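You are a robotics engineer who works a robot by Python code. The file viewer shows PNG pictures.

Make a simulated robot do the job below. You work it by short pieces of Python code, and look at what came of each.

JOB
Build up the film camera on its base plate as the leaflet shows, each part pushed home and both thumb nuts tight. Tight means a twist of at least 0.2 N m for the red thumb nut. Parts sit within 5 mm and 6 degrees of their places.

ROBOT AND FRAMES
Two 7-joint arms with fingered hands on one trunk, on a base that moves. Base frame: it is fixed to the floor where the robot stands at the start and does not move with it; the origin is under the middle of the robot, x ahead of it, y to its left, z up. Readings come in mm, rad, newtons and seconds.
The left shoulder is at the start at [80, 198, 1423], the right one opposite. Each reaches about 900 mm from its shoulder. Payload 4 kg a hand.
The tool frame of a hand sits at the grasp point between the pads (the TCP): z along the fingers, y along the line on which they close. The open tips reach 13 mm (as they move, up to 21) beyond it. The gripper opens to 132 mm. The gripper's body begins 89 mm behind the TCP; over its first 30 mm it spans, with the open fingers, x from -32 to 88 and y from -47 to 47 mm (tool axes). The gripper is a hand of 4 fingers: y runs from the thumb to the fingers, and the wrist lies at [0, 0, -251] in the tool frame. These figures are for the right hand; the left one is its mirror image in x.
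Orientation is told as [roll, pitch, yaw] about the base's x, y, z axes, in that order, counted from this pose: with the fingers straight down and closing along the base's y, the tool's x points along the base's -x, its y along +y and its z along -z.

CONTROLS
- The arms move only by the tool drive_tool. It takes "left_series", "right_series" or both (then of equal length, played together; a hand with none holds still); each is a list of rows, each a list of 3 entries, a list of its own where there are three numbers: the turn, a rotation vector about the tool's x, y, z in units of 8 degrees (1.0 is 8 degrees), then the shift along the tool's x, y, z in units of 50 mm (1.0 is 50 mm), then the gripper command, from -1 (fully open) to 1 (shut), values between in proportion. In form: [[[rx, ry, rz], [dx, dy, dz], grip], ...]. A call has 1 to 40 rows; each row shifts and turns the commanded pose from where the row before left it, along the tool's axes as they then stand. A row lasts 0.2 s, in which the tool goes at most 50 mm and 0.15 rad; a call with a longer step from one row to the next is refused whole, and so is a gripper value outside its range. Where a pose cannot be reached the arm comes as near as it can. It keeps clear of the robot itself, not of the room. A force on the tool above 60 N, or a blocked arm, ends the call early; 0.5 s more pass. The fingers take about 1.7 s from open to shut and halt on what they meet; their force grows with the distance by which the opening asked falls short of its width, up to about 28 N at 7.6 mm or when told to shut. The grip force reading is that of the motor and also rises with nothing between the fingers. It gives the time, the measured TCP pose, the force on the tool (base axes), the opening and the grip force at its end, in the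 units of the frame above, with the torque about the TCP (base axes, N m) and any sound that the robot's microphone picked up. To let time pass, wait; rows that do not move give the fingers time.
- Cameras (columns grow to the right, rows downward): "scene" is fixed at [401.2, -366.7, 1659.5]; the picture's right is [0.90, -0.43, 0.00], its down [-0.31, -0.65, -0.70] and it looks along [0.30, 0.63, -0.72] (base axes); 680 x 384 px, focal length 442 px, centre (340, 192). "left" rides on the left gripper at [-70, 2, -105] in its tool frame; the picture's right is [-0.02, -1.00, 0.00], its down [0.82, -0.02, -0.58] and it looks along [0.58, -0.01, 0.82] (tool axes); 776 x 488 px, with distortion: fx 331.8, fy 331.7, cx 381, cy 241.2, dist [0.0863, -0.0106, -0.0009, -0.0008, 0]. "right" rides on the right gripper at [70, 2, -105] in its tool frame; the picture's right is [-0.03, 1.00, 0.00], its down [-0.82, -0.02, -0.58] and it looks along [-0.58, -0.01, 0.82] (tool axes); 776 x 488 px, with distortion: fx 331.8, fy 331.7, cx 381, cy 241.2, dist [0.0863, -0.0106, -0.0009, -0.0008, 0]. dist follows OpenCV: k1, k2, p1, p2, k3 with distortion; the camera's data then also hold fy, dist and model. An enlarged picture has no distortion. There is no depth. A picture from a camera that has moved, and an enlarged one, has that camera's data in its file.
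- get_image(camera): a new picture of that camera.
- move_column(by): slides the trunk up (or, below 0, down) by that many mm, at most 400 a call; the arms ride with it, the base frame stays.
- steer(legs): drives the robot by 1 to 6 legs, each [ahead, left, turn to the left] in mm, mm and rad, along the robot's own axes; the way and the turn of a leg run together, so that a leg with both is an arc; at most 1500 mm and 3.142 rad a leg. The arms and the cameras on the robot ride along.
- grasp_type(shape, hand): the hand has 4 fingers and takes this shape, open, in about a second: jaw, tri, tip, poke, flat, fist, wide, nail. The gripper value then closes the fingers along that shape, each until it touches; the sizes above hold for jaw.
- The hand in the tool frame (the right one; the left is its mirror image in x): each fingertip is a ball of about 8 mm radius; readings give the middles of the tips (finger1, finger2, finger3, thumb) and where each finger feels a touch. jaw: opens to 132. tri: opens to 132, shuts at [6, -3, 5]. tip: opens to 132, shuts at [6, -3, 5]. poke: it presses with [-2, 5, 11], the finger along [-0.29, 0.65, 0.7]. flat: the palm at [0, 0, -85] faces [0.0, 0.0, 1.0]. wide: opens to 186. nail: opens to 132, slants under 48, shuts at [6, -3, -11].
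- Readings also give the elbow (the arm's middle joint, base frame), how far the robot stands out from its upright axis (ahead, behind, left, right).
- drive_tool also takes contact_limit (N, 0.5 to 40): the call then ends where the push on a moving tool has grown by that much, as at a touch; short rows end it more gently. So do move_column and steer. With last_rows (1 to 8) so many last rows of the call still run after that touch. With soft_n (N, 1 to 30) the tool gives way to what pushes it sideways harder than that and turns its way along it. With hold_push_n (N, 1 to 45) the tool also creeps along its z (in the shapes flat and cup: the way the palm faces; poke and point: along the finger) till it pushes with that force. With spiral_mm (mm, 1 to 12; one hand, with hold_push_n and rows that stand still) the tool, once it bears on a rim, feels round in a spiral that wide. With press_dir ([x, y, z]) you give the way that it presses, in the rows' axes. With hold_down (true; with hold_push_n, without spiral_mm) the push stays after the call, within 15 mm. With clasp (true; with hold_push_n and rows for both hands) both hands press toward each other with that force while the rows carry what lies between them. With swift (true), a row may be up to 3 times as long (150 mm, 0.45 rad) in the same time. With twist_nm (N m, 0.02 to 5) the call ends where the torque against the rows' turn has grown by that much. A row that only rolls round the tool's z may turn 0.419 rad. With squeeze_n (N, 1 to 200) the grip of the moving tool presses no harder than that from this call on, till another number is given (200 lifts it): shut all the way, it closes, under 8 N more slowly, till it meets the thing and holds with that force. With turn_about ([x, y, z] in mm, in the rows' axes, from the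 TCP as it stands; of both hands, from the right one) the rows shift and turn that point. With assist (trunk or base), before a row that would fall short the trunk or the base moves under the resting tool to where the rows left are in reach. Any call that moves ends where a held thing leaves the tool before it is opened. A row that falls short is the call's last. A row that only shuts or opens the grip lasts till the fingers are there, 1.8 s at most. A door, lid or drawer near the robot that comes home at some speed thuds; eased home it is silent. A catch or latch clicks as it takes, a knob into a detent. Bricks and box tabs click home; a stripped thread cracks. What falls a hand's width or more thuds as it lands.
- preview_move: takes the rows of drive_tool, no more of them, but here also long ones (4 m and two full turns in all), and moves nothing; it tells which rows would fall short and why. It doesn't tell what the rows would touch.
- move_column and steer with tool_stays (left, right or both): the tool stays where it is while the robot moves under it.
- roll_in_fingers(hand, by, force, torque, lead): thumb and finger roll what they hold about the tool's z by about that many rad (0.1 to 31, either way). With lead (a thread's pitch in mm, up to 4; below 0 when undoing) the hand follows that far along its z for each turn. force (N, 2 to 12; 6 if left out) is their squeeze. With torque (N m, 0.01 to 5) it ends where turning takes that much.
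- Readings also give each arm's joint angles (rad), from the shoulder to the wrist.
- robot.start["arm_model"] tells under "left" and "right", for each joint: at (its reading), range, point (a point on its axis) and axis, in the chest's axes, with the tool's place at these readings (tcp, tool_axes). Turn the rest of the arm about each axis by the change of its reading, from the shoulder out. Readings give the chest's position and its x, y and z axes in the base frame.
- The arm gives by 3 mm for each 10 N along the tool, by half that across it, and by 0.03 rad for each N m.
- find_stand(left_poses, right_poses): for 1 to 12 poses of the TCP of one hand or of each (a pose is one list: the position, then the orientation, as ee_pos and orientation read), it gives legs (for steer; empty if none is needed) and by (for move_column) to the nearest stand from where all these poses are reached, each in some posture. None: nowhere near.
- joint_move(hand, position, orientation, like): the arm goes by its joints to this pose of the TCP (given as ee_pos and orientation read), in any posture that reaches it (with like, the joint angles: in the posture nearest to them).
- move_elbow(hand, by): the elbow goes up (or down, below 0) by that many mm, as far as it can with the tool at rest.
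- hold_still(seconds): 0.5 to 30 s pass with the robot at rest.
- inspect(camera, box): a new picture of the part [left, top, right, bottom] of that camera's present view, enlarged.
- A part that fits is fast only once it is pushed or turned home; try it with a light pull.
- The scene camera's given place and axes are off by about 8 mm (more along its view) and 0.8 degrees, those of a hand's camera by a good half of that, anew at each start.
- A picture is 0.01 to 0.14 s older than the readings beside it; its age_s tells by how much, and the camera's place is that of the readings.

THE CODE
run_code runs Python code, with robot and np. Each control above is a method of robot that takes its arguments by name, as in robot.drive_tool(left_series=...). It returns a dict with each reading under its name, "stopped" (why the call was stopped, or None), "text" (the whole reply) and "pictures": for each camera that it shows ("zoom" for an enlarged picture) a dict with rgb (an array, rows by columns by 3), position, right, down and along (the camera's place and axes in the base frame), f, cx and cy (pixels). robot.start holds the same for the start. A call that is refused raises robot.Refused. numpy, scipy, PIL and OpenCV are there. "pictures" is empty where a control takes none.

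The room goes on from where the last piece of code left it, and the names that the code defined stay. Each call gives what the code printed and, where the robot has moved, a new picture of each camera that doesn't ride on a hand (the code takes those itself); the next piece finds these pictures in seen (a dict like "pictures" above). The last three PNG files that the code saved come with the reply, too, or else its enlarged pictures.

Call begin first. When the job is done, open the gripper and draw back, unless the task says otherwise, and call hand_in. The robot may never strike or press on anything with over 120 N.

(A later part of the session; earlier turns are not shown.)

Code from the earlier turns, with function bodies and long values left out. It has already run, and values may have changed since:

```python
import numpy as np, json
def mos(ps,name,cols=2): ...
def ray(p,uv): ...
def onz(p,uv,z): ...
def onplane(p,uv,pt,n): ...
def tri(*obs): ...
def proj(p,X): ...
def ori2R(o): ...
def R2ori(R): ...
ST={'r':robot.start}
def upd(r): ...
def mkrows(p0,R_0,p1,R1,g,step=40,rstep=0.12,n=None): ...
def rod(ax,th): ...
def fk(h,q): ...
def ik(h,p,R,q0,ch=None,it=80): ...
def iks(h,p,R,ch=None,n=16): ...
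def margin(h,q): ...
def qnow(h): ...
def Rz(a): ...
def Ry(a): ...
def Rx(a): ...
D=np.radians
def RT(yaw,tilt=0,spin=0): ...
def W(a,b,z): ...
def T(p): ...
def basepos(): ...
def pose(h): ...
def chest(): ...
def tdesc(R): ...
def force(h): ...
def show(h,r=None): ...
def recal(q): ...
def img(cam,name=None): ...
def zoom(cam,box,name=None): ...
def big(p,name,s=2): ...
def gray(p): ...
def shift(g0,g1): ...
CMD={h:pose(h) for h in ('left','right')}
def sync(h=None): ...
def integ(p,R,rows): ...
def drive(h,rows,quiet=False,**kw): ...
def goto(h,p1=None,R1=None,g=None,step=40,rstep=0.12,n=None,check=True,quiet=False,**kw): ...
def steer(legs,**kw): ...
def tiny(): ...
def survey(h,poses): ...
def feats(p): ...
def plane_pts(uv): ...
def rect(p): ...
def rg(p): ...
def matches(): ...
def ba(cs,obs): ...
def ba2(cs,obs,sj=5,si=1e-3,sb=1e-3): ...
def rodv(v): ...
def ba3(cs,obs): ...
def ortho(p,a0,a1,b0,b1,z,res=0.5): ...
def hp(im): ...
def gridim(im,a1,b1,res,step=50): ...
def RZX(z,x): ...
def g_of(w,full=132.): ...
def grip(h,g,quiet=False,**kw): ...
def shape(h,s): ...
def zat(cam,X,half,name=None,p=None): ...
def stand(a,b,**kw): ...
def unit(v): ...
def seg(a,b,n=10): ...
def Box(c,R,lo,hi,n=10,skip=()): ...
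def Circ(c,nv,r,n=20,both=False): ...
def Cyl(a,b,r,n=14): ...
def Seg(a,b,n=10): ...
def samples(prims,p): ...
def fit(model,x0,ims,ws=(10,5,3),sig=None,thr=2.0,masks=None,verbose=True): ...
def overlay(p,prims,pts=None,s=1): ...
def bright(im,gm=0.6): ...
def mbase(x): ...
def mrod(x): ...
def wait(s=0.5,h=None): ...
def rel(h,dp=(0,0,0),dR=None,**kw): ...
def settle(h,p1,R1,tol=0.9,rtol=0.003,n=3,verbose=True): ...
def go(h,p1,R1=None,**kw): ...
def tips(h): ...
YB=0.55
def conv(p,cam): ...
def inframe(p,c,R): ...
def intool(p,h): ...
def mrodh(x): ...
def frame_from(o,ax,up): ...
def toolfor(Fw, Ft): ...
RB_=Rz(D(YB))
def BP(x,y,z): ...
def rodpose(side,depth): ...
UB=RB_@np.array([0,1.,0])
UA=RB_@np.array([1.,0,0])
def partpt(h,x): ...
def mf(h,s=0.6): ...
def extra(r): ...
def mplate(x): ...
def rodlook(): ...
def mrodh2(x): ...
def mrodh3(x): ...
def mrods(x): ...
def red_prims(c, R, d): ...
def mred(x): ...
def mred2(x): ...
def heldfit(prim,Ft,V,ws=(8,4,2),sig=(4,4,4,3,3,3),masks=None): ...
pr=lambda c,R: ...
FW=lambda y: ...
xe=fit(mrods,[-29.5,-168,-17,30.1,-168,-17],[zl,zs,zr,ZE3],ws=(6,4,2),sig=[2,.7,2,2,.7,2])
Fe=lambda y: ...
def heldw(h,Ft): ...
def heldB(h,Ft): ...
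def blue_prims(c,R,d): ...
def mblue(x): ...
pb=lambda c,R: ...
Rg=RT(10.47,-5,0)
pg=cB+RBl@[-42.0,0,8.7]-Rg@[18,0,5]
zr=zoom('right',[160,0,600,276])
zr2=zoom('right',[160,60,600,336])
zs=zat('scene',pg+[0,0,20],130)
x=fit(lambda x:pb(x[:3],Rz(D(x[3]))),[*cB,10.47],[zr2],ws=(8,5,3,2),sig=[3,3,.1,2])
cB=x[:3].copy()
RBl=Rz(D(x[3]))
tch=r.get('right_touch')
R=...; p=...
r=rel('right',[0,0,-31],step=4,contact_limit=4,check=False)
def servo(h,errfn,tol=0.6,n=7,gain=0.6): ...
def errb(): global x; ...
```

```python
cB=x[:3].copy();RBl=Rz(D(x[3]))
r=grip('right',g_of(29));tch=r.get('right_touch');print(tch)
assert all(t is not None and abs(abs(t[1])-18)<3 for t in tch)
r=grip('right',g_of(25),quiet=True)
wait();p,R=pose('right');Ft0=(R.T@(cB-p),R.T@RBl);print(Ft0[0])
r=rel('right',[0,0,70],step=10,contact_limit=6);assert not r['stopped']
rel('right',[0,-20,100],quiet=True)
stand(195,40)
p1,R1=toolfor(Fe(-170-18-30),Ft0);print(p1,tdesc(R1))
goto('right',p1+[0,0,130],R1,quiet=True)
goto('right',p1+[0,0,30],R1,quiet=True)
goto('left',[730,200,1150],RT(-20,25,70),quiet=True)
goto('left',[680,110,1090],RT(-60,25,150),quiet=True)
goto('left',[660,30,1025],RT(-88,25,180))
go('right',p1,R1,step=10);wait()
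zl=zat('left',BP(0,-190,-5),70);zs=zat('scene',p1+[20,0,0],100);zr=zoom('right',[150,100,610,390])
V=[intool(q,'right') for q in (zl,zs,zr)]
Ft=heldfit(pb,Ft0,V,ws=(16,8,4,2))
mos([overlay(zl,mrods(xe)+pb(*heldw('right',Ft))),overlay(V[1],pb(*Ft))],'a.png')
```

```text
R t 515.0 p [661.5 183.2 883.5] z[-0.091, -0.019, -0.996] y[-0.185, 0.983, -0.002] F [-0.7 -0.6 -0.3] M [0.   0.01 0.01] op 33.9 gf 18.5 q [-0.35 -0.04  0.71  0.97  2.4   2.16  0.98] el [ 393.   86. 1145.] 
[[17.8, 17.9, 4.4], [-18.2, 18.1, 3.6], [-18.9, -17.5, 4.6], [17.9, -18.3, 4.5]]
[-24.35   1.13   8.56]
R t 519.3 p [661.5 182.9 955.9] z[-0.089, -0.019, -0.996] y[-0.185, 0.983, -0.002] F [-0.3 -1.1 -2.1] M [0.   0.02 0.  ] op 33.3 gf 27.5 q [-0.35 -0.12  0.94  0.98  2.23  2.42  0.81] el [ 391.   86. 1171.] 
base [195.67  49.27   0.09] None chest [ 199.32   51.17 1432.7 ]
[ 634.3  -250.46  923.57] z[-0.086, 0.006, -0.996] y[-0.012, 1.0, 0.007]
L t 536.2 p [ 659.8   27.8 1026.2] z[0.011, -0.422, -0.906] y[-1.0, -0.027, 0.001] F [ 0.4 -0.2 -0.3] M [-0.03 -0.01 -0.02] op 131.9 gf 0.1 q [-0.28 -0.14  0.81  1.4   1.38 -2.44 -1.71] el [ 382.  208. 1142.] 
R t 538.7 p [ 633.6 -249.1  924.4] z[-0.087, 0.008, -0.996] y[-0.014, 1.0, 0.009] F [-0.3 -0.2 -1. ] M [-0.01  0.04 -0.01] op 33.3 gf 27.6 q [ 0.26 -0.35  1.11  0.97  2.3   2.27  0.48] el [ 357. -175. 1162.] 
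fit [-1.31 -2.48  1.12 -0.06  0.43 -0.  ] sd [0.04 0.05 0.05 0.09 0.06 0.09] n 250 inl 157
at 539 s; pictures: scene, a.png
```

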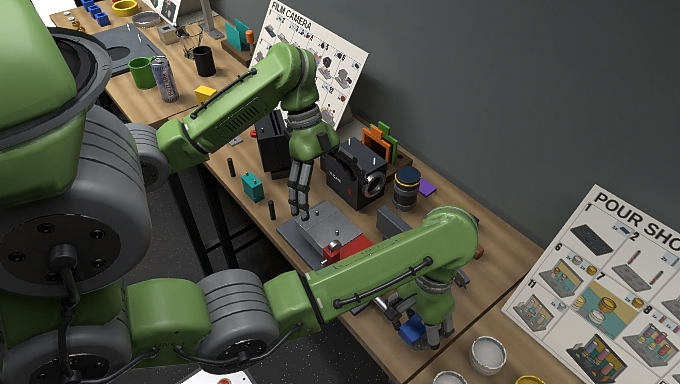

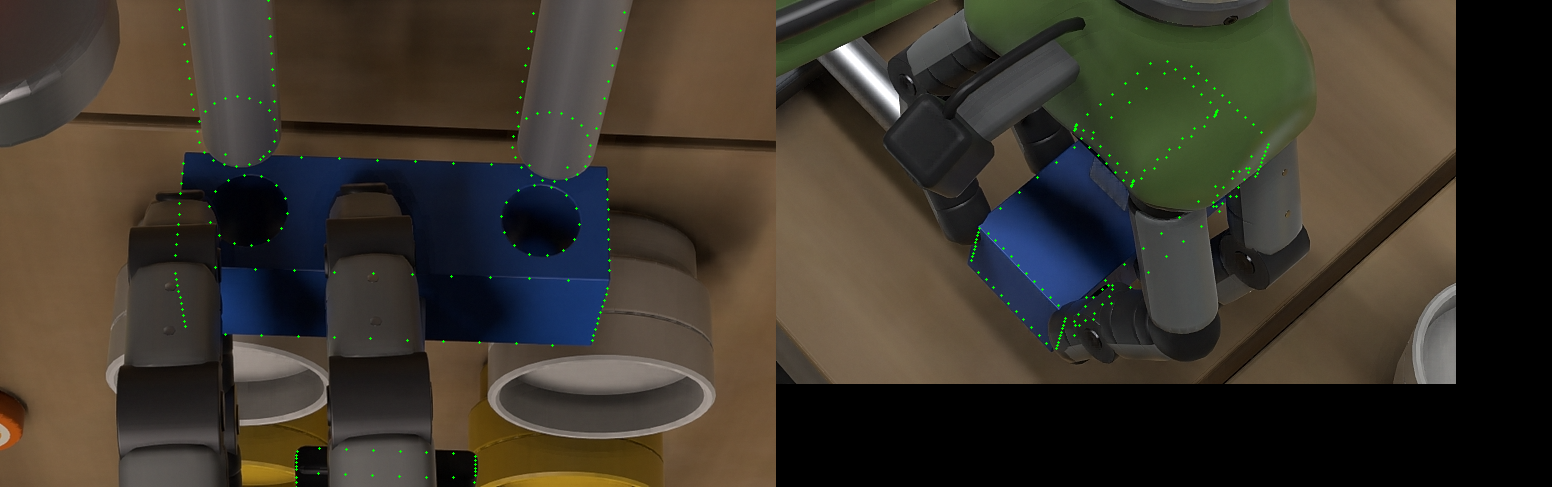

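```python
xe=fit(mrods,xe,[zl],ws=(6,4,2),sig=[2,.05,2,2,.05,2])
p1,R1=toolfor(Fe(-170-17.8-4),Ft);print(p1,tdesc(R1))
p,R=pose('right');rel('right',p1-p,R1@R.T,step=4,quiet=True);settle('right',p1,R1,n=2);wait()
z0=zat('left',BP(0,-172,-15),60)
r=rel('right',UB*14,contact_limit=6,step=2,check=False);print(heldB('right',Ft),mf('right'),ST['r'].get('right_touch'))
zl=zat('left',BP(0,-165,-15),60);mos([bright(z0['rgb']),bright(zl['rgb'])],'a.png')
```

```text
fit [ -28.51 -167.85  -17.11   31.49 -168.17  -17.19] sd [0.07 0.05 0.1  0.06 0.05 0.1 ] n 52 inl 40
[ 633.79 -221.78  924.73] z[-0.087, 0.005, -0.996] y[-0.012, 1.0, 0.006]
R t 542.3 p [ 633.4 -223.3  924.5] z[-0.084, 0.002, -0.996] y[-0.012, 1.0, 0.003] F [-0.  -0.1 -1.6] M [ 0.01  0.06 -0.01] op 33.3 gf 28.0 q [ 0.18 -0.38  1.1   1.01  2.3   2.28  0.54] el [ 351. -164. 1162.] 
R t 544.5 p [ 633.5 -209.1  925.9] z[-0.084, -0.0, -0.996] y[-0.014, 1.0, 0.001] F [ 0.1 -0.9 -3. ] M [ 0.    0.01 -0.02] op 33.3 gf 27.9 q [ 0.15 -0.39  1.1   1.02  2.29  2.29  0.57] el [ 349. -161. 1161.] 
[   1.35 -179.15  -15.9 ] [ 0.23  0.07 -2.15] [[18.0, 18.2, 3.9], [-18.9, 18.0, 3.8], [-17.8, -17.9, 3.7], [17.9, -17.8, 3.9]]
at 545 s; pictures: scene, a.png
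```

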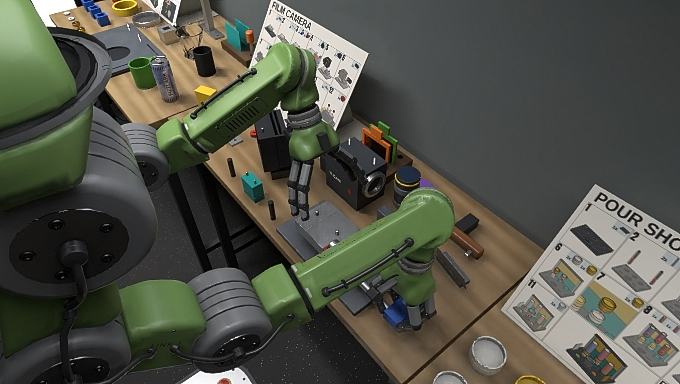

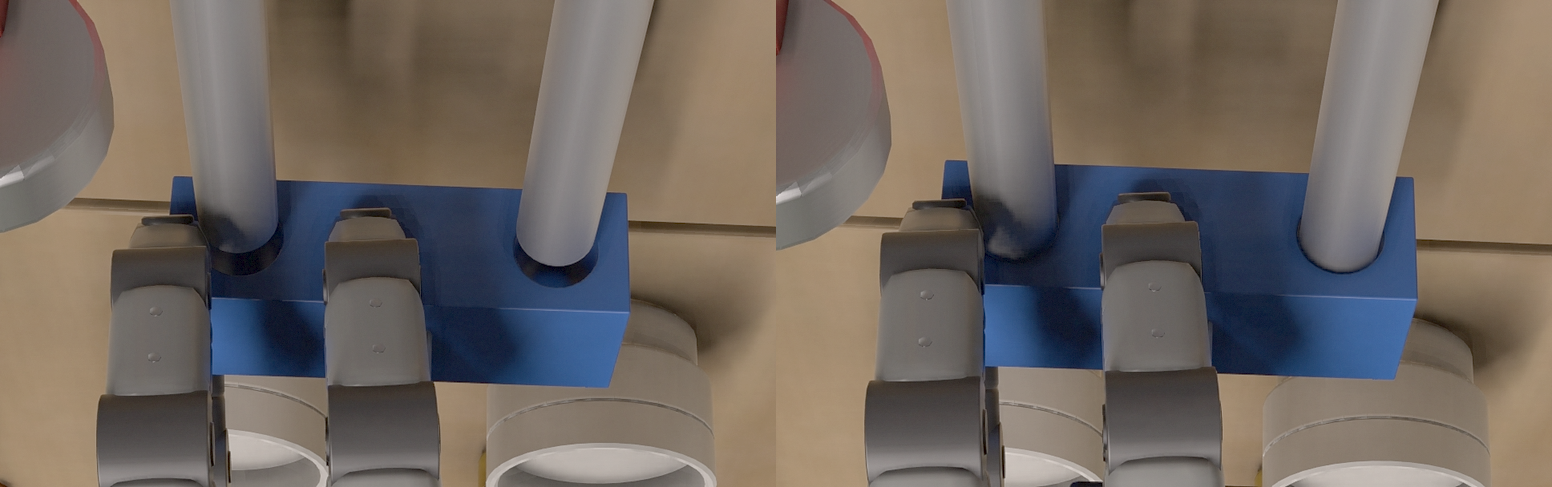

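```python
rel('left',[-10,70,60],quiet=True)
for i in range(5):
    y=heldB('right',Ft)[1]
    if y>-117:break
    r=rel('right',UB*min(22,-115-y)+[0,0,0.2],contact_limit=7,step=4,check=False,quiet=True);print(heldB('right',Ft),force('right'))
    assert not r['stopped']
grip('right',g_of(48),quiet=True);sync('right')
r=rel('right',[0,0,25],step=8,quiet=True,contact_limit=5);assert not r['stopped']
rel('right',[0,-3,75],step=20,quiet=True)
goto('right',BP(0,-185,100),RT(90.5,0,0),g=g_of(3),quiet=True)
go('right',BP(0.5,-180,-3),RT(90.5,0,0),step=15)
r=rel('right',UB*95+[0,0,0.5],contact_limit=8,step=5);print(partpt('right',[-26,0,5]),mf('right'))
zl=zat('left',BP(0,-45,-5),100,'a.png')
```

```text
[   1.37 -155.47  -17.75] [-0.05 -0.19 -1.7 ]
[   2.21 -133.66  -17.95] [ 0.34  0.12 -1.  ]
[   2.04 -115.4   -15.12] [ 0.52 -1.67 -3.9 ]
R t 560.9 p [ 656.6 -210.5  925.4] z[-0.0, 0.007, -1.0] y[-1.0, -0.007, 0.0] F [0.7 0.4 0. ] M [-0.02  0.01 -0.03] op 3.7 gf 0.1 q [ 0.16 -0.4   1.17  0.95  2.42  2.12 -0.89] el [ 351. -164. 1171.] 
R t 565.2 p [ 657.7 -132.4  925.3] z[0.002, 0.005, -1.0] y[-1.0, -0.007, -0.002] F [ 0.2 -5.4  0.1] M [-0.02  0.01 -0.01] op 3.7 gf 0.1 q [-0.05 -0.41  1.14  1.    2.4   2.14 -0.7 ] el [ 348. -149. 1162.] STOP stopped in row 19 (right hand): the force on the tool changed by as much as was asked; the commanded pose now lies on the row's line, as far along as the tool got
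[  1.63 -75.36  -9.57] [ 0.49 -3.81  0.16]
at 566 s; pictures: scene, a.png
```

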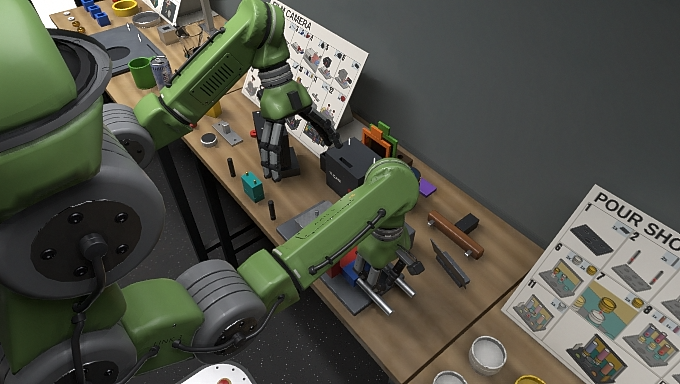

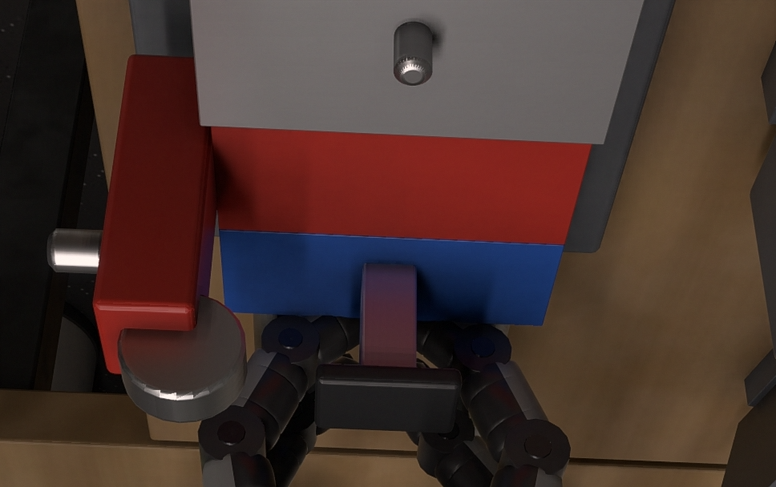

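```python
rel('right',-UB*20,quiet=True,step=10);rel('right',[0,0,130],quiet=True)
goto('left',[700,180,1150],RT(-60,25,150),quiet=True)
goto('left',[730,260,1170],RT(-20,25,70),quiet=True)
goto('left',[760,300,1200],RT(0,40,0),quiet=True)
goto('right',[680,-150,1100],RT(0,0,0),g=g_of(70),quiet=True);wait()
ZP=zat('scene',BP(-60,-20,20),70)
stand(150,640)
go('right',[640,522,980],RT(0,0,0));wait()
K1=zat('right',[607,522,875],45);K2=zat('scene',[607,540,875],60)
mos([K1,K2,ZP],'a.png',3)
```

```text
Traceback (most recent call last):
  File "code76", line 5, in <module>
    goto('right',[680,-150,1100],RT(0,0,0),g=g_of(70),quiet=True);wait()
    ~~~~^^^^^^^^^^^^^^^^^^^^^^^^^^^^^^^^^^^^^^^^^^^^^^^^^^^^^^^^^
  File "code15", line 27, in goto
    raise RuntimeError(pv['text'].split('\n')[0])
RuntimeError: right hand would fall short: row 13 (row 13: joint 3, 6 at its end (1 is at the shoulder); short by 4.0 mm and 0.052 rad; no clear posture reaches the last pose from here; it does with the base 0.0 mm ahead and 100.0 to the left; it does with the tool turned by [0.227, -0.14, 0.0] rad about the base axes; with assist the robot looks for a place from which the rows are in reach)
at 578 s; pictures: scene
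```

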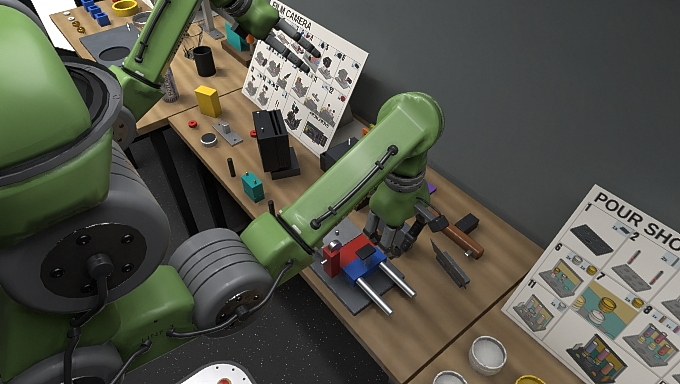

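```python
goto('right',[700,-150,1090],RT(0,18,0),g=g_of(70),quiet=True);wait()
ZP=zat('scene',BP(-60,-20,20),70)
stand(140,660)
go('right',[630,522,980],RT(0,0,0));wait()
K1=zat('right',[607,522,875],45);K2=zat('scene',[607,540,875],60)
mos([K1,K2,ZP],'a.png',2)
```

```text
base [146.49 654.4   -0.71] None chest [ 146.7   654.87 1400.6 ]
R t 590.1 p [629.1 523.  981.5] z[-0.002, 0.005, -1.0] y[-0.001, 1.0, 0.005] F [ 1.1 -0.4  0.1] M [-0.02 -0.01  0.03] op 69.5 gf 0.1 q [-0.17 -0.18  0.96  1.19  2.09  2.6   0.67] el [ 337.  475. 1146.]
at 591 s; pictures: scene, a.png
```

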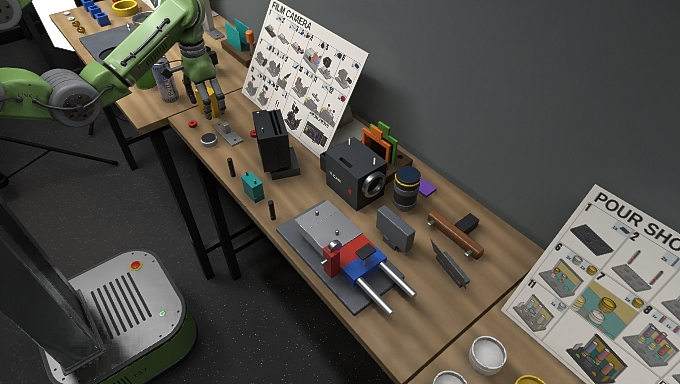

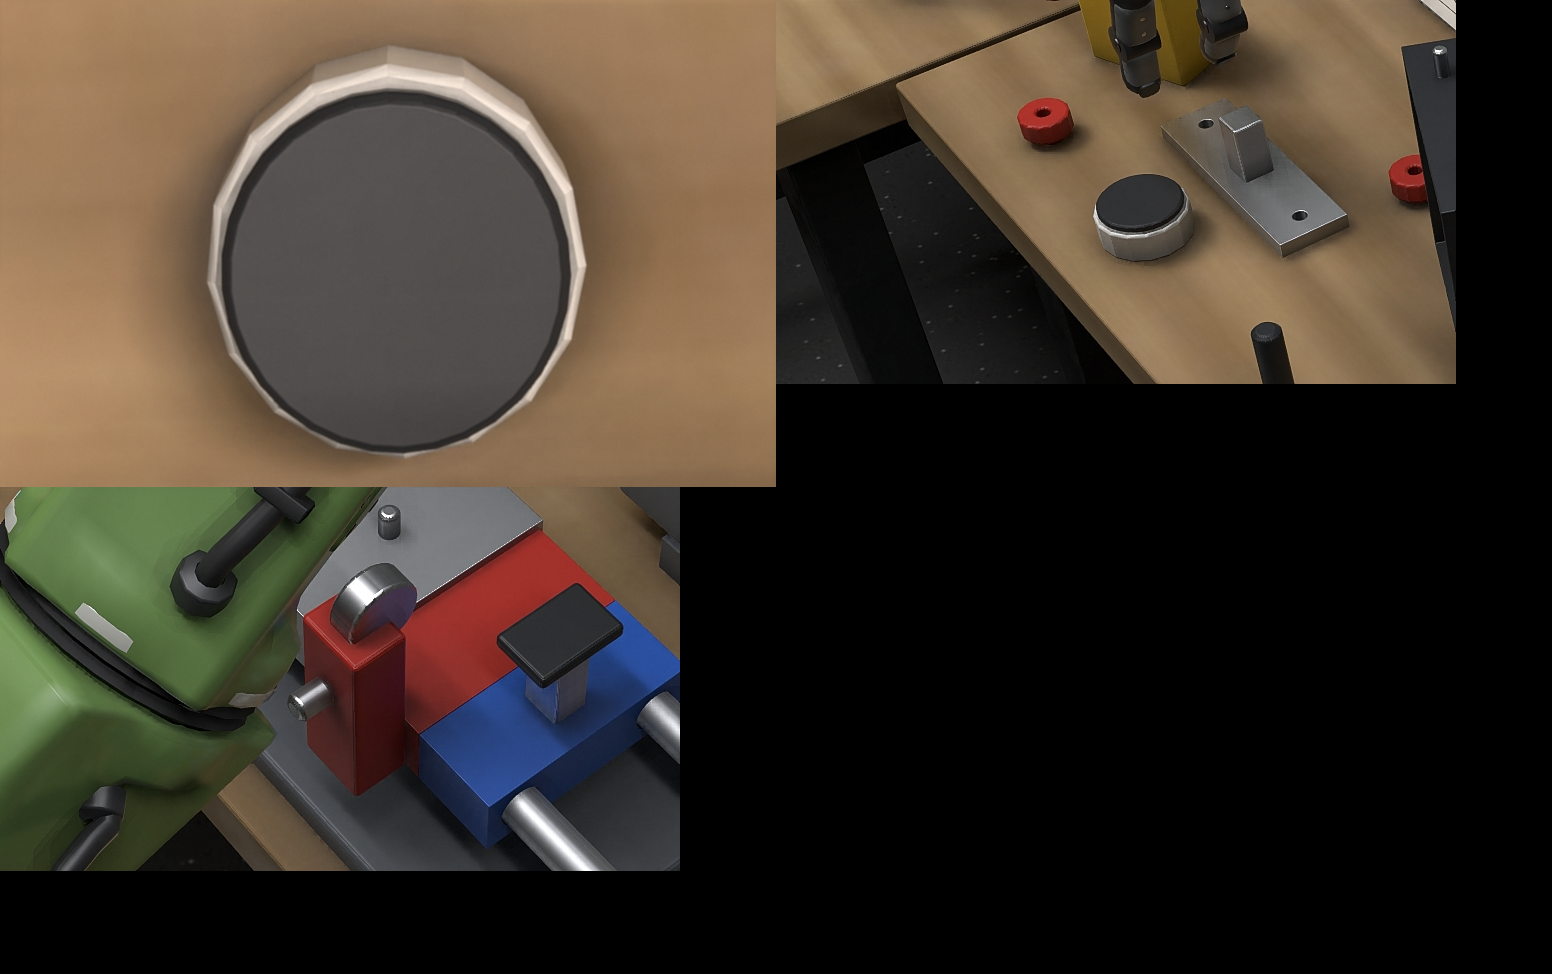

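```python
X,e=tri((K1,(396,277)),(K2,(1140-776,201)));print(X,e)
def knob_prims(c,R,d):
    r,h,rc,hc=d;c=np.array(c,float);z=R[:,2]
    return [Cyl(c+z*1.5,c+z*(h-1.5),r,5),Circ(c+z*(h-1),z,r,24,True),Circ(c+z*hc,z,rc,24),Circ(c+z*1,z,r,24,True)]
mk_=lambda x:knob_prims([x[0],x[1],860.2],np.eye(3),x[2:])
xk=fit(mk_,[X[0],X[1],21.7,15,19.5,X[2]-860],[K1,K2],ws=(8,4,2),sig=[3,3,1,2,1,2])
dk=xk[2:];cK=np.array([xk[0],xk[1],860.2])
Rg=RT(0,0,0);pg=cK+[0,0,9.7+5]
go('right',pg+[0,0,30],Rg,g=g_of(52))
r=rel('right',[0,0,-28],contact_limit=3,step=5)
settle('right',pg,Rg,tol=0.8,n=4);wait()
zr=zoom('right',[200,110,560,336])
x=fit(lambda x:knob_prims([x[0],x[1],860.2],np.eye(3),dk),cK[:2],[zr],ws=(8,4,2))
print(x-pose('right')[0][:2])
mos([overlay(K1,mk_(xk)),overlay(zr,mk_(xk))],'a.png')
```

```text
[610.68 522.9  877.98] [0.24, 0.24]
fit [610.77 522.9   21.68  15.47  19.98  18.24] sd [0.04 0.02 0.03 0.18 0.03 0.15] n 139 inl 101
R t 593.1 p [609.7 522.9 903.3] z[-0.004, 0.002, -1.0] y[0.0, 1.0, 0.002] F [-0.1 -0.6  0.4] M [-0.02  0.05  0.  ] op 51.4 gf 0.1 q [-0.18 -0.19  0.74  1.27  2.31  2.29  0.91] el [ 308.  471. 1118.] 
R t 594.7 p [610.6 524.  877. ] z[-0.004, 0.002, -1.0] y[0.002, 1.0, 0.002] F [ 1. -0.  0.] M [-0.   -0.01 -0.01] op 51.5 gf 0.0 q [-0.18 -0.16  0.66  1.25  2.38  2.18  0.98] el [ 307.  472. 1110.] 
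R t 597.2 p [609.6 521.8 874.2] z[-0.002, -0.001, -1.0] y[0.002, 1.0, -0.001] F [ 0.1 -0.8  1.4] M [0.03 0.   0.03] op 52.5 gf 0.0 q [-0.18 -0.16  0.65  1.25  2.38  2.17  0.98] el [ 307.  469. 1108.] 
fit [610.57 521.55] sd [0.07 0.05] n 65 inl 31
[ 1.01 -0.14]
at 598 s; pictures: scene, a.png
```

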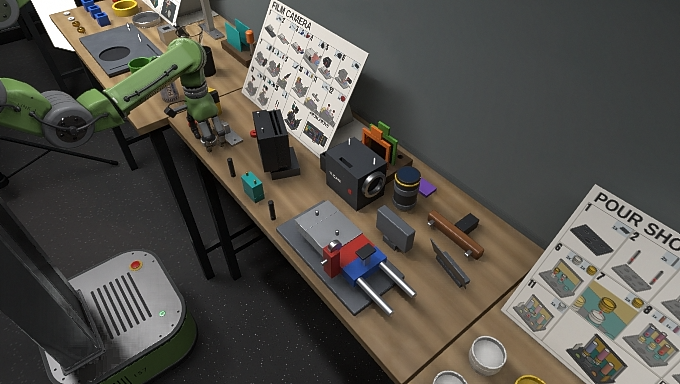

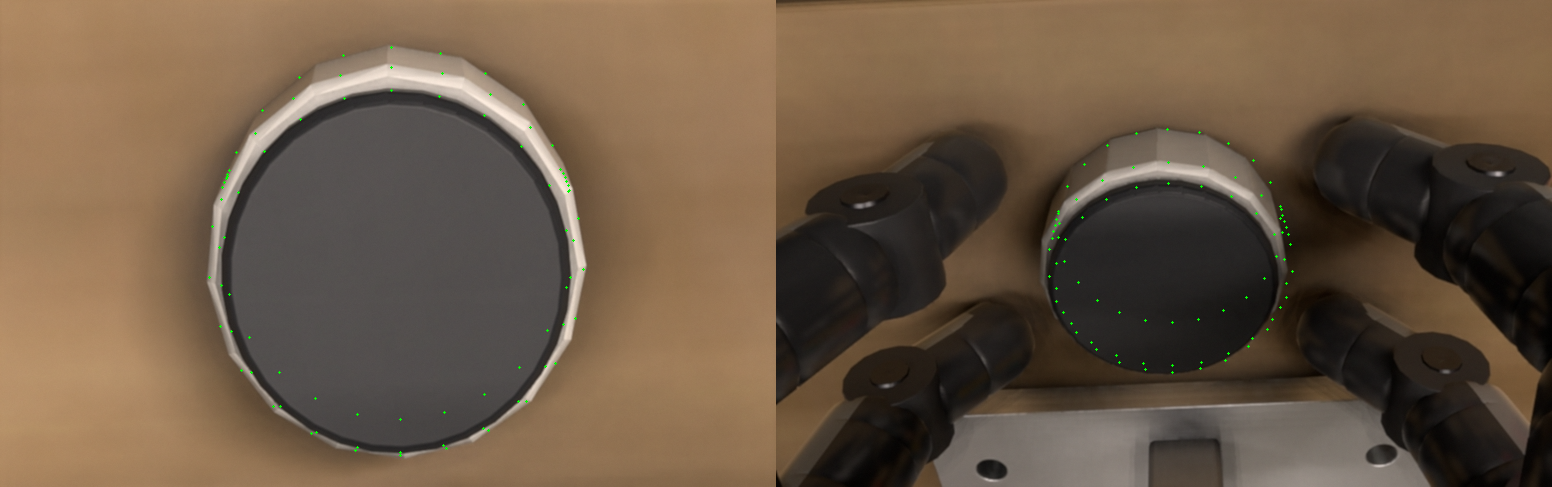

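```python
rel('right',[0.6,0,0.7],check=False,quiet=True)
r=grip('right',1,squeeze_n=6);print(r.get('right_touch'),r['right_fingertips'])
tch=r.get('right_touch')
if tch and all(t is not None and np.hypot(t[0],t[1])>18 for t in tch):
    r=grip('right',1,squeeze_n=14);print(r.get('right_touch'))
    rel('right',[0,0,30],step=8);print(mf('right'),ST['r'].get('right_touch'))
wait()
zr=zoom('right',[200,110,560,336],'a.png')
```

```text
R t 599.6 p [611.4 521.6 875.2] z[-0.002, -0.001, -1.0] y[0.004, 1.0, -0.001] F [-0.1  0.9  0.3] M [ 0.01  0.05 -0.01] op 25.4 gf 4.4 q [-0.18 -0.16  0.65  1.25  2.38  2.17  0.98] el [ 307.  469. 1108.] 
[[14.7, 16.6, 7.1], [-13.6, 14.7, 4.6], [-14.6, -14.5, 5.0], [13.9, -15.1, 4.3]] [[18.1, 19.6, 5.0], [-17.7, 18.9, 4.7], [-17.2, -17.9, 5.5], [17.7, -19.7, 4.8]]
R t 600.3 p [611.6 521.5 875.1] z[-0.002, -0.003, -1.0] y[0.004, 1.0, -0.003] F [ 0.  -0.3  0.2] M [-0.02  0.01  0.  ] op 22.7 gf 9.3 q [-0.18 -0.16  0.65  1.25  2.38  2.17  0.98] el [ 307.  469. 1108.] 
[[14.6, 14.9, 5.3], [-15.6, 13.6, 4.9], [-14.7, -12.9, 5.1], [15.0, -14.0, 4.9]]
R t 601.5 p [610.5 521.3 904.2] z[-0.0, -0.003, -1.0] y[0.004, 1.0, -0.003] F [ 0.7  0.3 -1. ] M [-0.01  0.01 -0.01] op 23.1 gf 10.1 q [-0.18 -0.19  0.72  1.26  2.33  2.26  0.93] el [ 308.  473. 1121.] 
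[-0.26  0.04 -0.46] [[14.4, 14.9, 5.2], [-15.5, 13.6, 5.7], [-14.8, -12.4, 5.8], [15.1, -14.0, 4.6]]
at 603 s; pictures: scene, a.png
```

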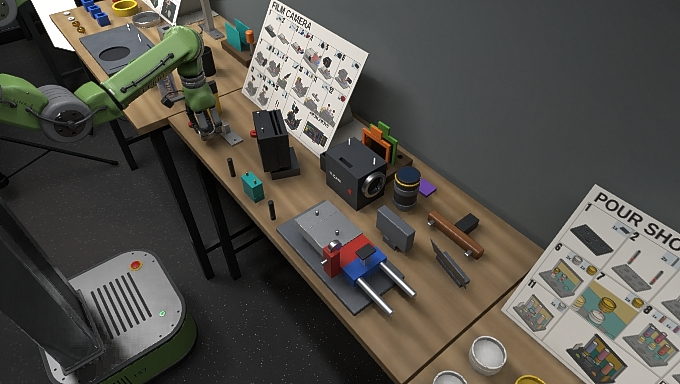

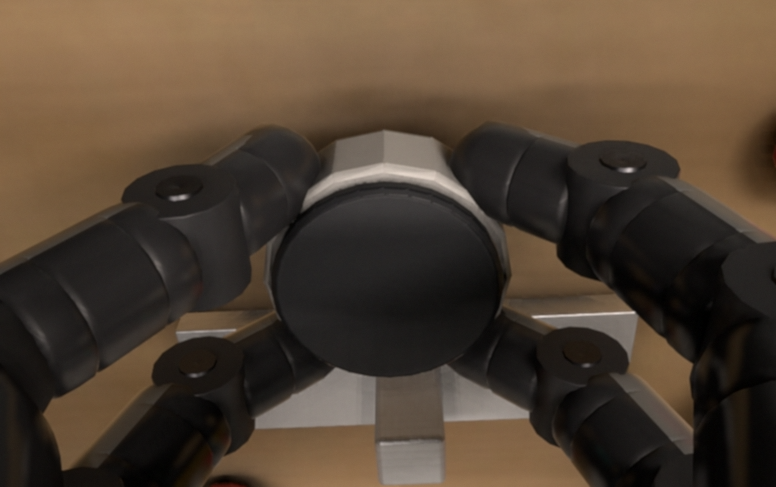

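```python
p,R=pose('right');pk=lambda c,R:knob_prims(c,R,dk)
Ft0=(np.array([0,0,14.8]),np.diag([1.,-1,-1]))
Ft=heldfit(pk,Ft0,[intool(zr,'right')],sig=(3,3,0.3,.3,.3,.01))
goto('right',[640,500,1000],quiet=True)
goto('right',[680,480,1090],RT(0,20,0),quiet=True)
stand(70,150)
PEG=BP(-44.3-21.4,-19.9,-15+37)
for sp in (0,-90,-180,90):
    p,R=CMD['right'];rows=mkrows(p,R,[560,-51,1030],RT(0,55,sp/2),1);p,R=integ(p,R,rows);rows+=mkrows(p,R,PEG+[-50,0,0],RT(0,90,sp),1)
    print(sp,robot.preview_move(right_series=rows)['text'].split('\n')[0][:250])
show('right');show('left');tiny()
```

```text
fit [-1.86  0.25 -0.17 -0.06 -0.15 -0.  ] sd [0.14 0.07 0.19 0.24 0.23 0.01] n 57 inl 25
base [ 86.23 151.47   2.61] None chest [  86.75  150.21 1421.5 ]
0 right hand would fall short: row 6, 7, 8, 9 (row 6: joint 5 at its end (1 is at the shoulder); short by 4.0 mm and 0.017 rad; another posture of the arm reaches the last pose; with assist the robot looks for a place from which the rows are in reach)
-90 right hand would fall short: row 15 (row 15: the arm can't take that pose from this posture; short by 8.0 mm and 0.087 rad; the last pose is in reach with the trunk moved by -50.0 mm; with assist the robot looks for a place from which the rows are in
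-180 every row is in reach
90 right hand would fall short: row 10, 11, 12, 13, 14, 15, 16, 17, 18 (row 10: joint 5 at its end (1 is at the shoulder); short by 9.0 mm and 0.105 rad; another posture of the arm reaches the last pose; with assist the robot looks for a place from whic
R t 608.6 p [ 624.9    3.7 1090.9] z[0.343, 0.018, -0.939] y[-0.05, 0.999, 0.001] F [ 0.3  0.  -0.8] M [-0.02 -0.01  0.  ] op 22.9 gf 14.0 q [-0.07 -0.22  1.01  1.46  2.18  2.43  0.69] el [ 278.  -31. 1164.] 
L t 608.6 p [ 636.1  423.5 1199. ] z[0.639, 0.031, -0.769] y[-0.044, 0.999, 0.004] F [0.1 0.1 0.5] M [ 0.03 -0.01  0.04] op 131.9 gf 0.1 q [ 0.16 -0.62  1.65  1.23  0.71 -1.9   2.05] el [ 219.  366. 1228.]
at 609 s; pictures: scene, t.png
```

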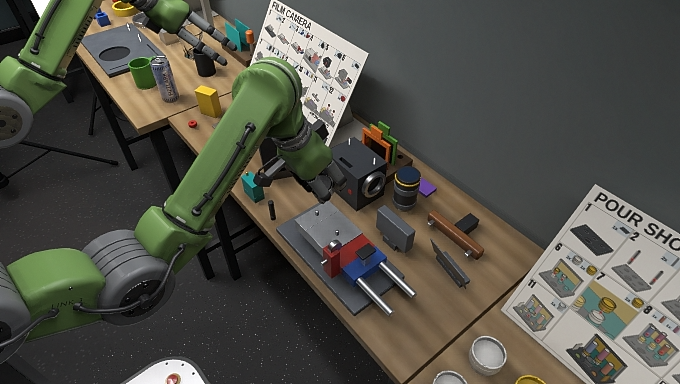

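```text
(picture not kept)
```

```python
goto('right',[560,-51,1030],RT(0,55,-90),quiet=True)
Rk=RT(YB,90,-180)
go('right',PEG+[-55,0,0],Rk)
goto('left',[640,330,1150],RT(-20,25,70),quiet=True)
goto('left',[600,200,1090],RT(-60,25,150),quiet=True)
goto('left',[560,85,985],RT(-90,32,180));wait()
zl=zat('left',PEG+[-25,0,0],55);zs=zat('scene',PEG+[-25,0,0],60);zr=zoom('right',[200,110,560,336])
V=[intool(q,'right') for q in (zl,zs,zr)]
Ft=heldfit(pk,Ft0,V,ws=(12,8,4,2),sig=(3,3,2,2,2,.01))
def mpeg(x): 
    c=np.array(x[:3]);return [Cyl(c-UA*1,c-UA*(x[3]-2),x[4],6),Circ(c-UA*x[3],-UA,x[4]-1.7,12,True),Circ(c,-UA,x[4],12,True),Box(c,RB_,[0,-13.5,-49.5],[21.4,13.5,24.5],8)]
xp=fit(mpeg,[*PEG,14,5],[zl,zs,ZP],ws=(10,6,3,2),sig=[3,3,3,2,.3]);print(PEG)
mos([overlay(q,pk(*heldw('right',Ft))+mpeg(xp)) for q in (zl,zs)],'a.png')
```

```text
R t 618.2 p [536.2 -49.9 952.7] z[1.0, 0.003, -0.009] y[0.003, -0.999, -0.036] F [-0.6 -0.2 -0.8] M [-0.05  0.01  0.  ] op 23.2 gf 14.2 q [ 0.12 -0.46 -0.24  1.86 -0.32  0.47  1.67] el [  18.  -31. 1109.] 
L t 628.9 p [557.8  87.1 984.9] z[-0.001, -0.533, -0.846] y[-1.0, 0.004, -0.001] F [ 0.6 -0.9 -0.5] M [0.04 0.   0.01] op 131.9 gf 0.1 q [-0.36  0.01  0.56  1.34  1.25 -2.1  -1.99] el [ 273.  317. 1130.] 
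fit [-0.34  1.07  0.79 -0.17  0.58 -0.  ] sd [0.07 0.05 0.04 0.14 0.14 0.01] n 146 inl 78
fit [589.73 -52.97 952.26  12.94   4.91] sd [0.03 0.05 0.04 0.07 0.05] n 279 inl 174
[589.69 -51.53 952.  ]
at 629 s; pictures: scene, a.png
```

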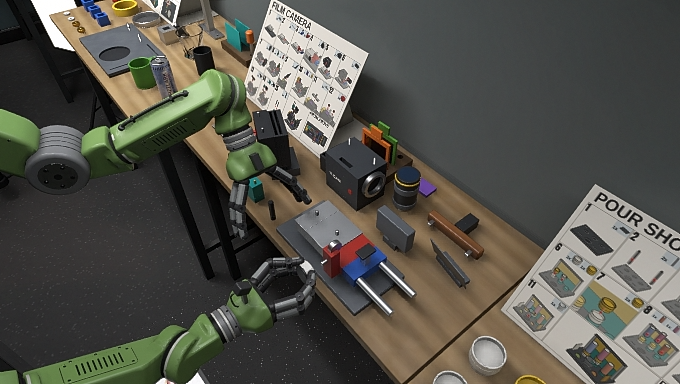

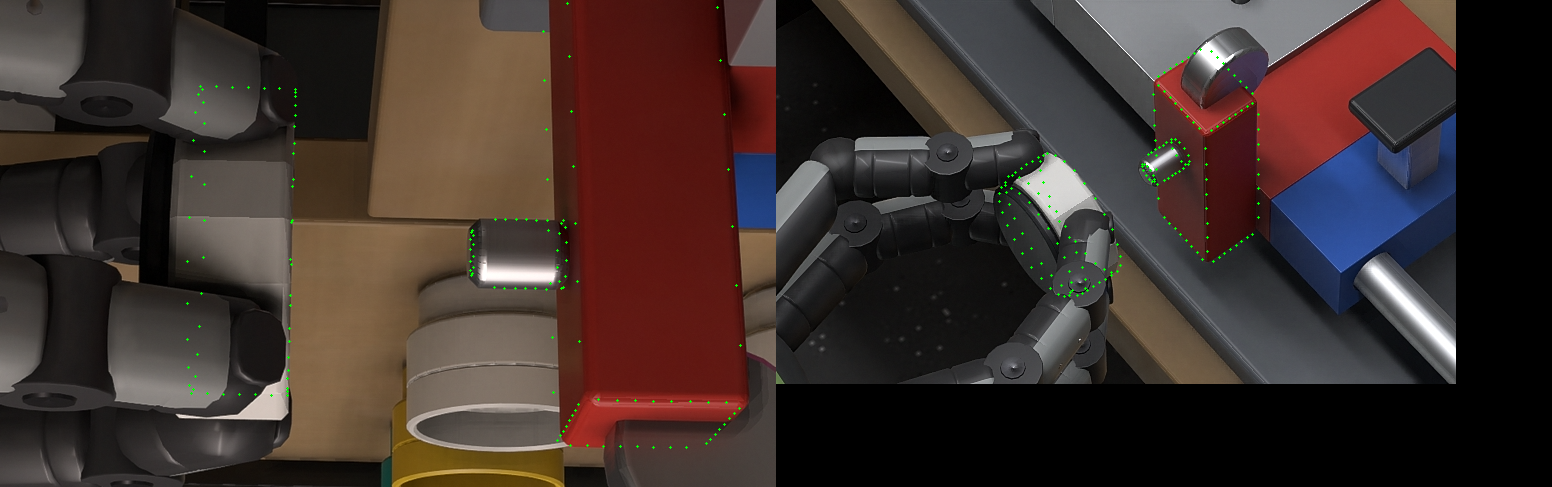

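```python
wait(1,'right');show('left')
zl=zat('left',PEG+[-35,0,0],70);zs=zat('scene',PEG+[-25,0,0],60)
def tipsw(h):
    p,R=pose(h);return np.array(ST['r'][h+'_fingertips'])@R.T+p
print(zl['position'],ST['r']['right_fingertips'],ST['r'].get('right_touch'))
mos([overlay(q,pk(*heldw('right',Ft))+mpeg(xp),tipsw('right')) for q in (zl,zs)]+[overlay(V[2],pk(*Ft),ST['r']['right_fingertips'])],'a.png')
```

```text
R t 630.5 p [536.3 -50.4 952.4] z[1.0, -0.001, -0.01] y[-0.001, -0.999, -0.037] F [-0.2  0.7 -0.6] M [ 0.01 -0.   -0.01] op 22.7 gf 13.9 q [ 0.12 -0.44 -0.25  1.83 -0.32  0.49  1.66] el [  22.  -30. 1117.] 
L t 630.5 p [557.9  87.3 985. ] z[-0.001, -0.535, -0.845] y[-1.0, 0.004, -0.001] F [-0.1 -0.2  0.1] M [ 0.04 -0.05  0.  ] op 131.9 gf 0.0 q [-0.36  0.01  0.56  1.34  1.25 -2.1  -1.98] el [ 273.  317. 1130.] 
[ 551.31  199.6  1037.4 ] [[18.1, 18.5, 4.9], [-18.0, 16.3, 3.2], [-18.5, -15.8, 5.1], [18.0, -17.8, 3.9]] [[15.1, 15.0, 5.2], [-14.6, 13.7, 4.3], [-15.0, -12.7, 5.3], [14.6, -13.5, 3.9]]
at 630 s; pictures: scene, a.png
```

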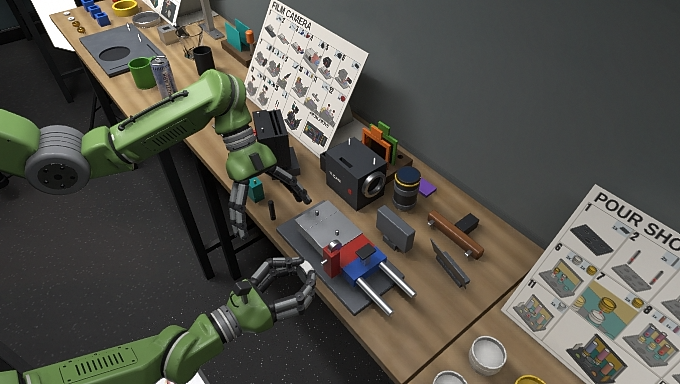

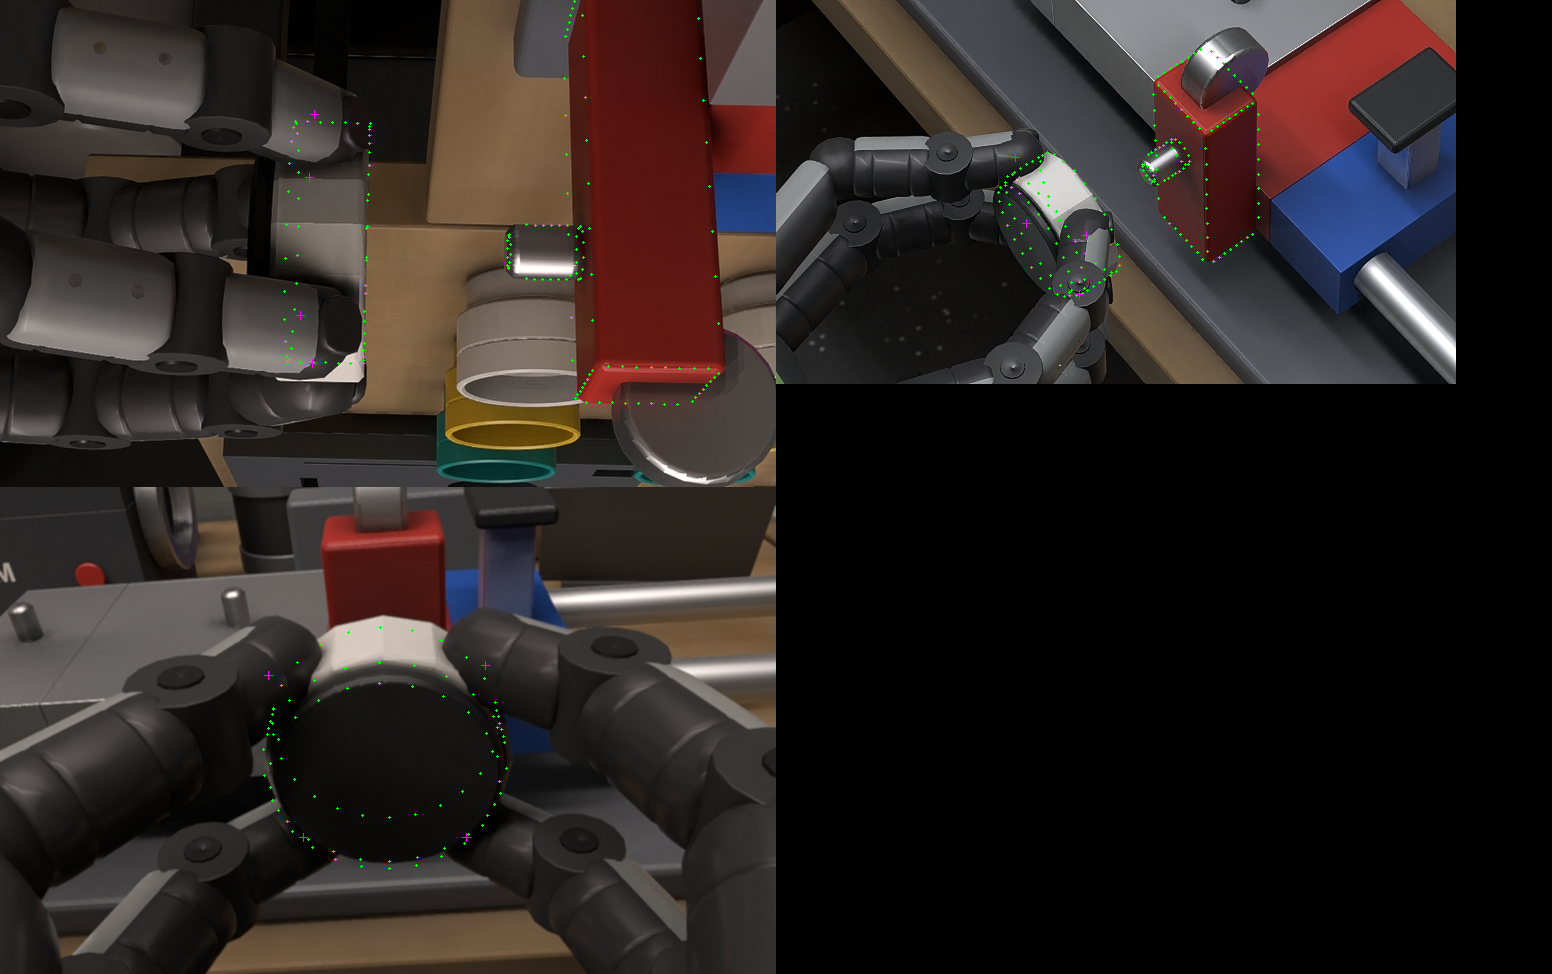

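```python
def kw_(x): return knob_prims(x[:3],RZX(-UA,[0,0,1]),[22.0,15.8,19.7,18.2])
c0,_=heldw('right',Ft)
xk2=fit(kw_,c0+[0,0.5,2.8],[zl,zs],ws=(4,3,2),sig=[2,2,2])
xp=fit(mpeg,xp,[zl,zs],ws=(4,3,2),sig=[1,1,1,.1,.05])
o1=[overlay(q,kw_(xk2)+mpeg(xp)) for q in (zl,zs)]
tgt=xp[:3]-UA*(13+3);d=tgt-xk2;print(d,xk2-c0)
p,R=pose('right');FtK=(R.T@(xk2-p),np.eye(3))
rel('right',d,step=4,check=False,quiet=True);settle('right',p+d,RT(YB,90,-182),n=2);wait()
zl=zat('left',PEG+[-25,0,0],55);zs=zat('scene',PEG+[-25,0,0],60)
xk2=fit(kw_,heldw('right',FtK)[0],[zl,zs],ws=(5,3,2),sig=[2,2,2]);xp=fit(mpeg,xp,[zl,zs],ws=(4,3,2),sig=[1,1,1,.1,.05]);print(xk2-xp[:3])
mos([overlay(q,kw_(xk2)+mpeg(xp)) for q in (zl,zs)],'a.png')
```

```text
fit [551.78 -50.98 954.84] sd [0.05 0.12 0.1 ] n 83 inl 44
fit [589.69 -52.97 952.24  12.95   4.92] sd [0.04 0.07 0.05 0.07 0.04] n 178 inl 104
[21.91 -2.15 -2.61] [-0.09  0.51  2.97]
R t 633.5 p [557.8 -52.8 949.5] z[1.0, 0.008, -0.0] y[0.008, -0.999, 0.031] F [-0.1  0.5 -0.5] M [-0.01  0.    0.01] op 22.8 gf 14.2 q [ 0.13 -0.38 -0.24  1.78 -0.37  0.49  1.64] el [  44.  -33. 1107.] 
fit [574.12 -52.86 952.71] sd [0.04 0.12 0.06] n 84 inl 40
fit [589.84 -53.1  952.22  12.97   4.95] sd [0.04 0.07 0.04 0.06 0.03] n 161 inl 99
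[-15.72   0.24   0.48]
at 634 s; pictures: scene, a.png
```

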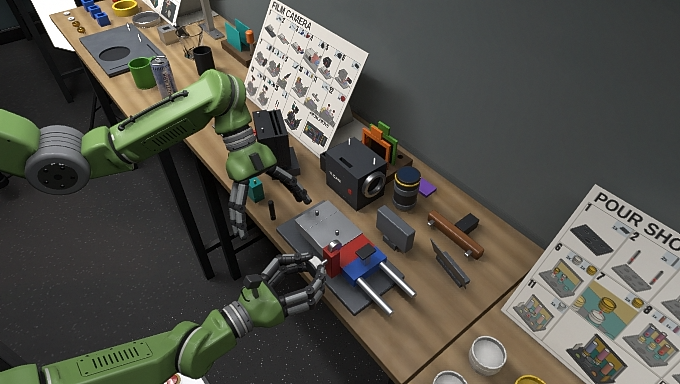

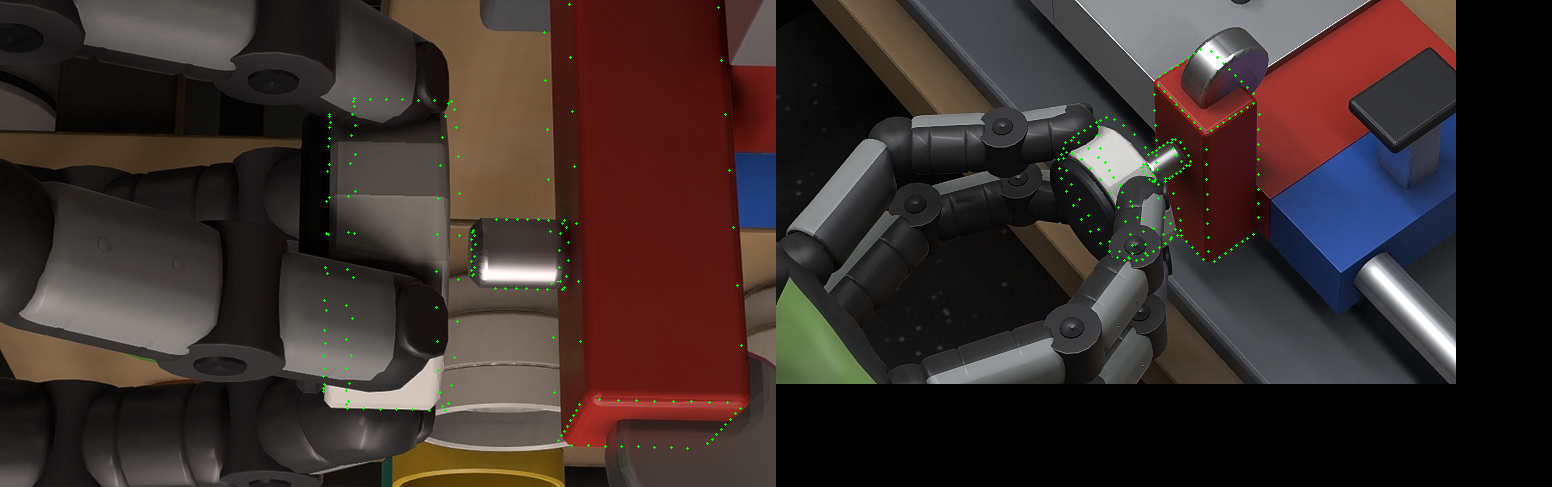

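```python
r=rel('right',UA*22+[0,-0.2,-0.3],contact_limit=6,step=2,check=False);print(heldw('right',FtK)[0]-xp[:3],mf('right'),ST['r'].get('right_touch'))
zl=zat('left',PEG+[-15,0,0],55,'a.png')
```

```text
R t 637.3 p [575.9 -52.6 949.2] z[1.0, 0.01, 0.002] y[0.01, -0.999, 0.032] F [-3.   1.7  2.8] M [-0.02 -0.05  0.05] op 22.9 gf 14.3 q [ 0.13 -0.34 -0.23  1.74 -0.35  0.47  1.64] el [  58.  -34. 1102.] STOP stopped in row 12 (right hand): the force on the tool changed by as much as was asked; the commanded pose now lies on the row's line, as far along as the tool got
   extra: {'heard': 'snap'}
[ 1.51  0.3  -0.36] [-3.46  0.23  2.66] [[14.4, 15.4, 4.1], [-14.4, 12.9, 3.8], [-15.0, -11.4, 3.9], [14.7, -14.2, 5.1]]
at 638 s; pictures: scene, a.png
```

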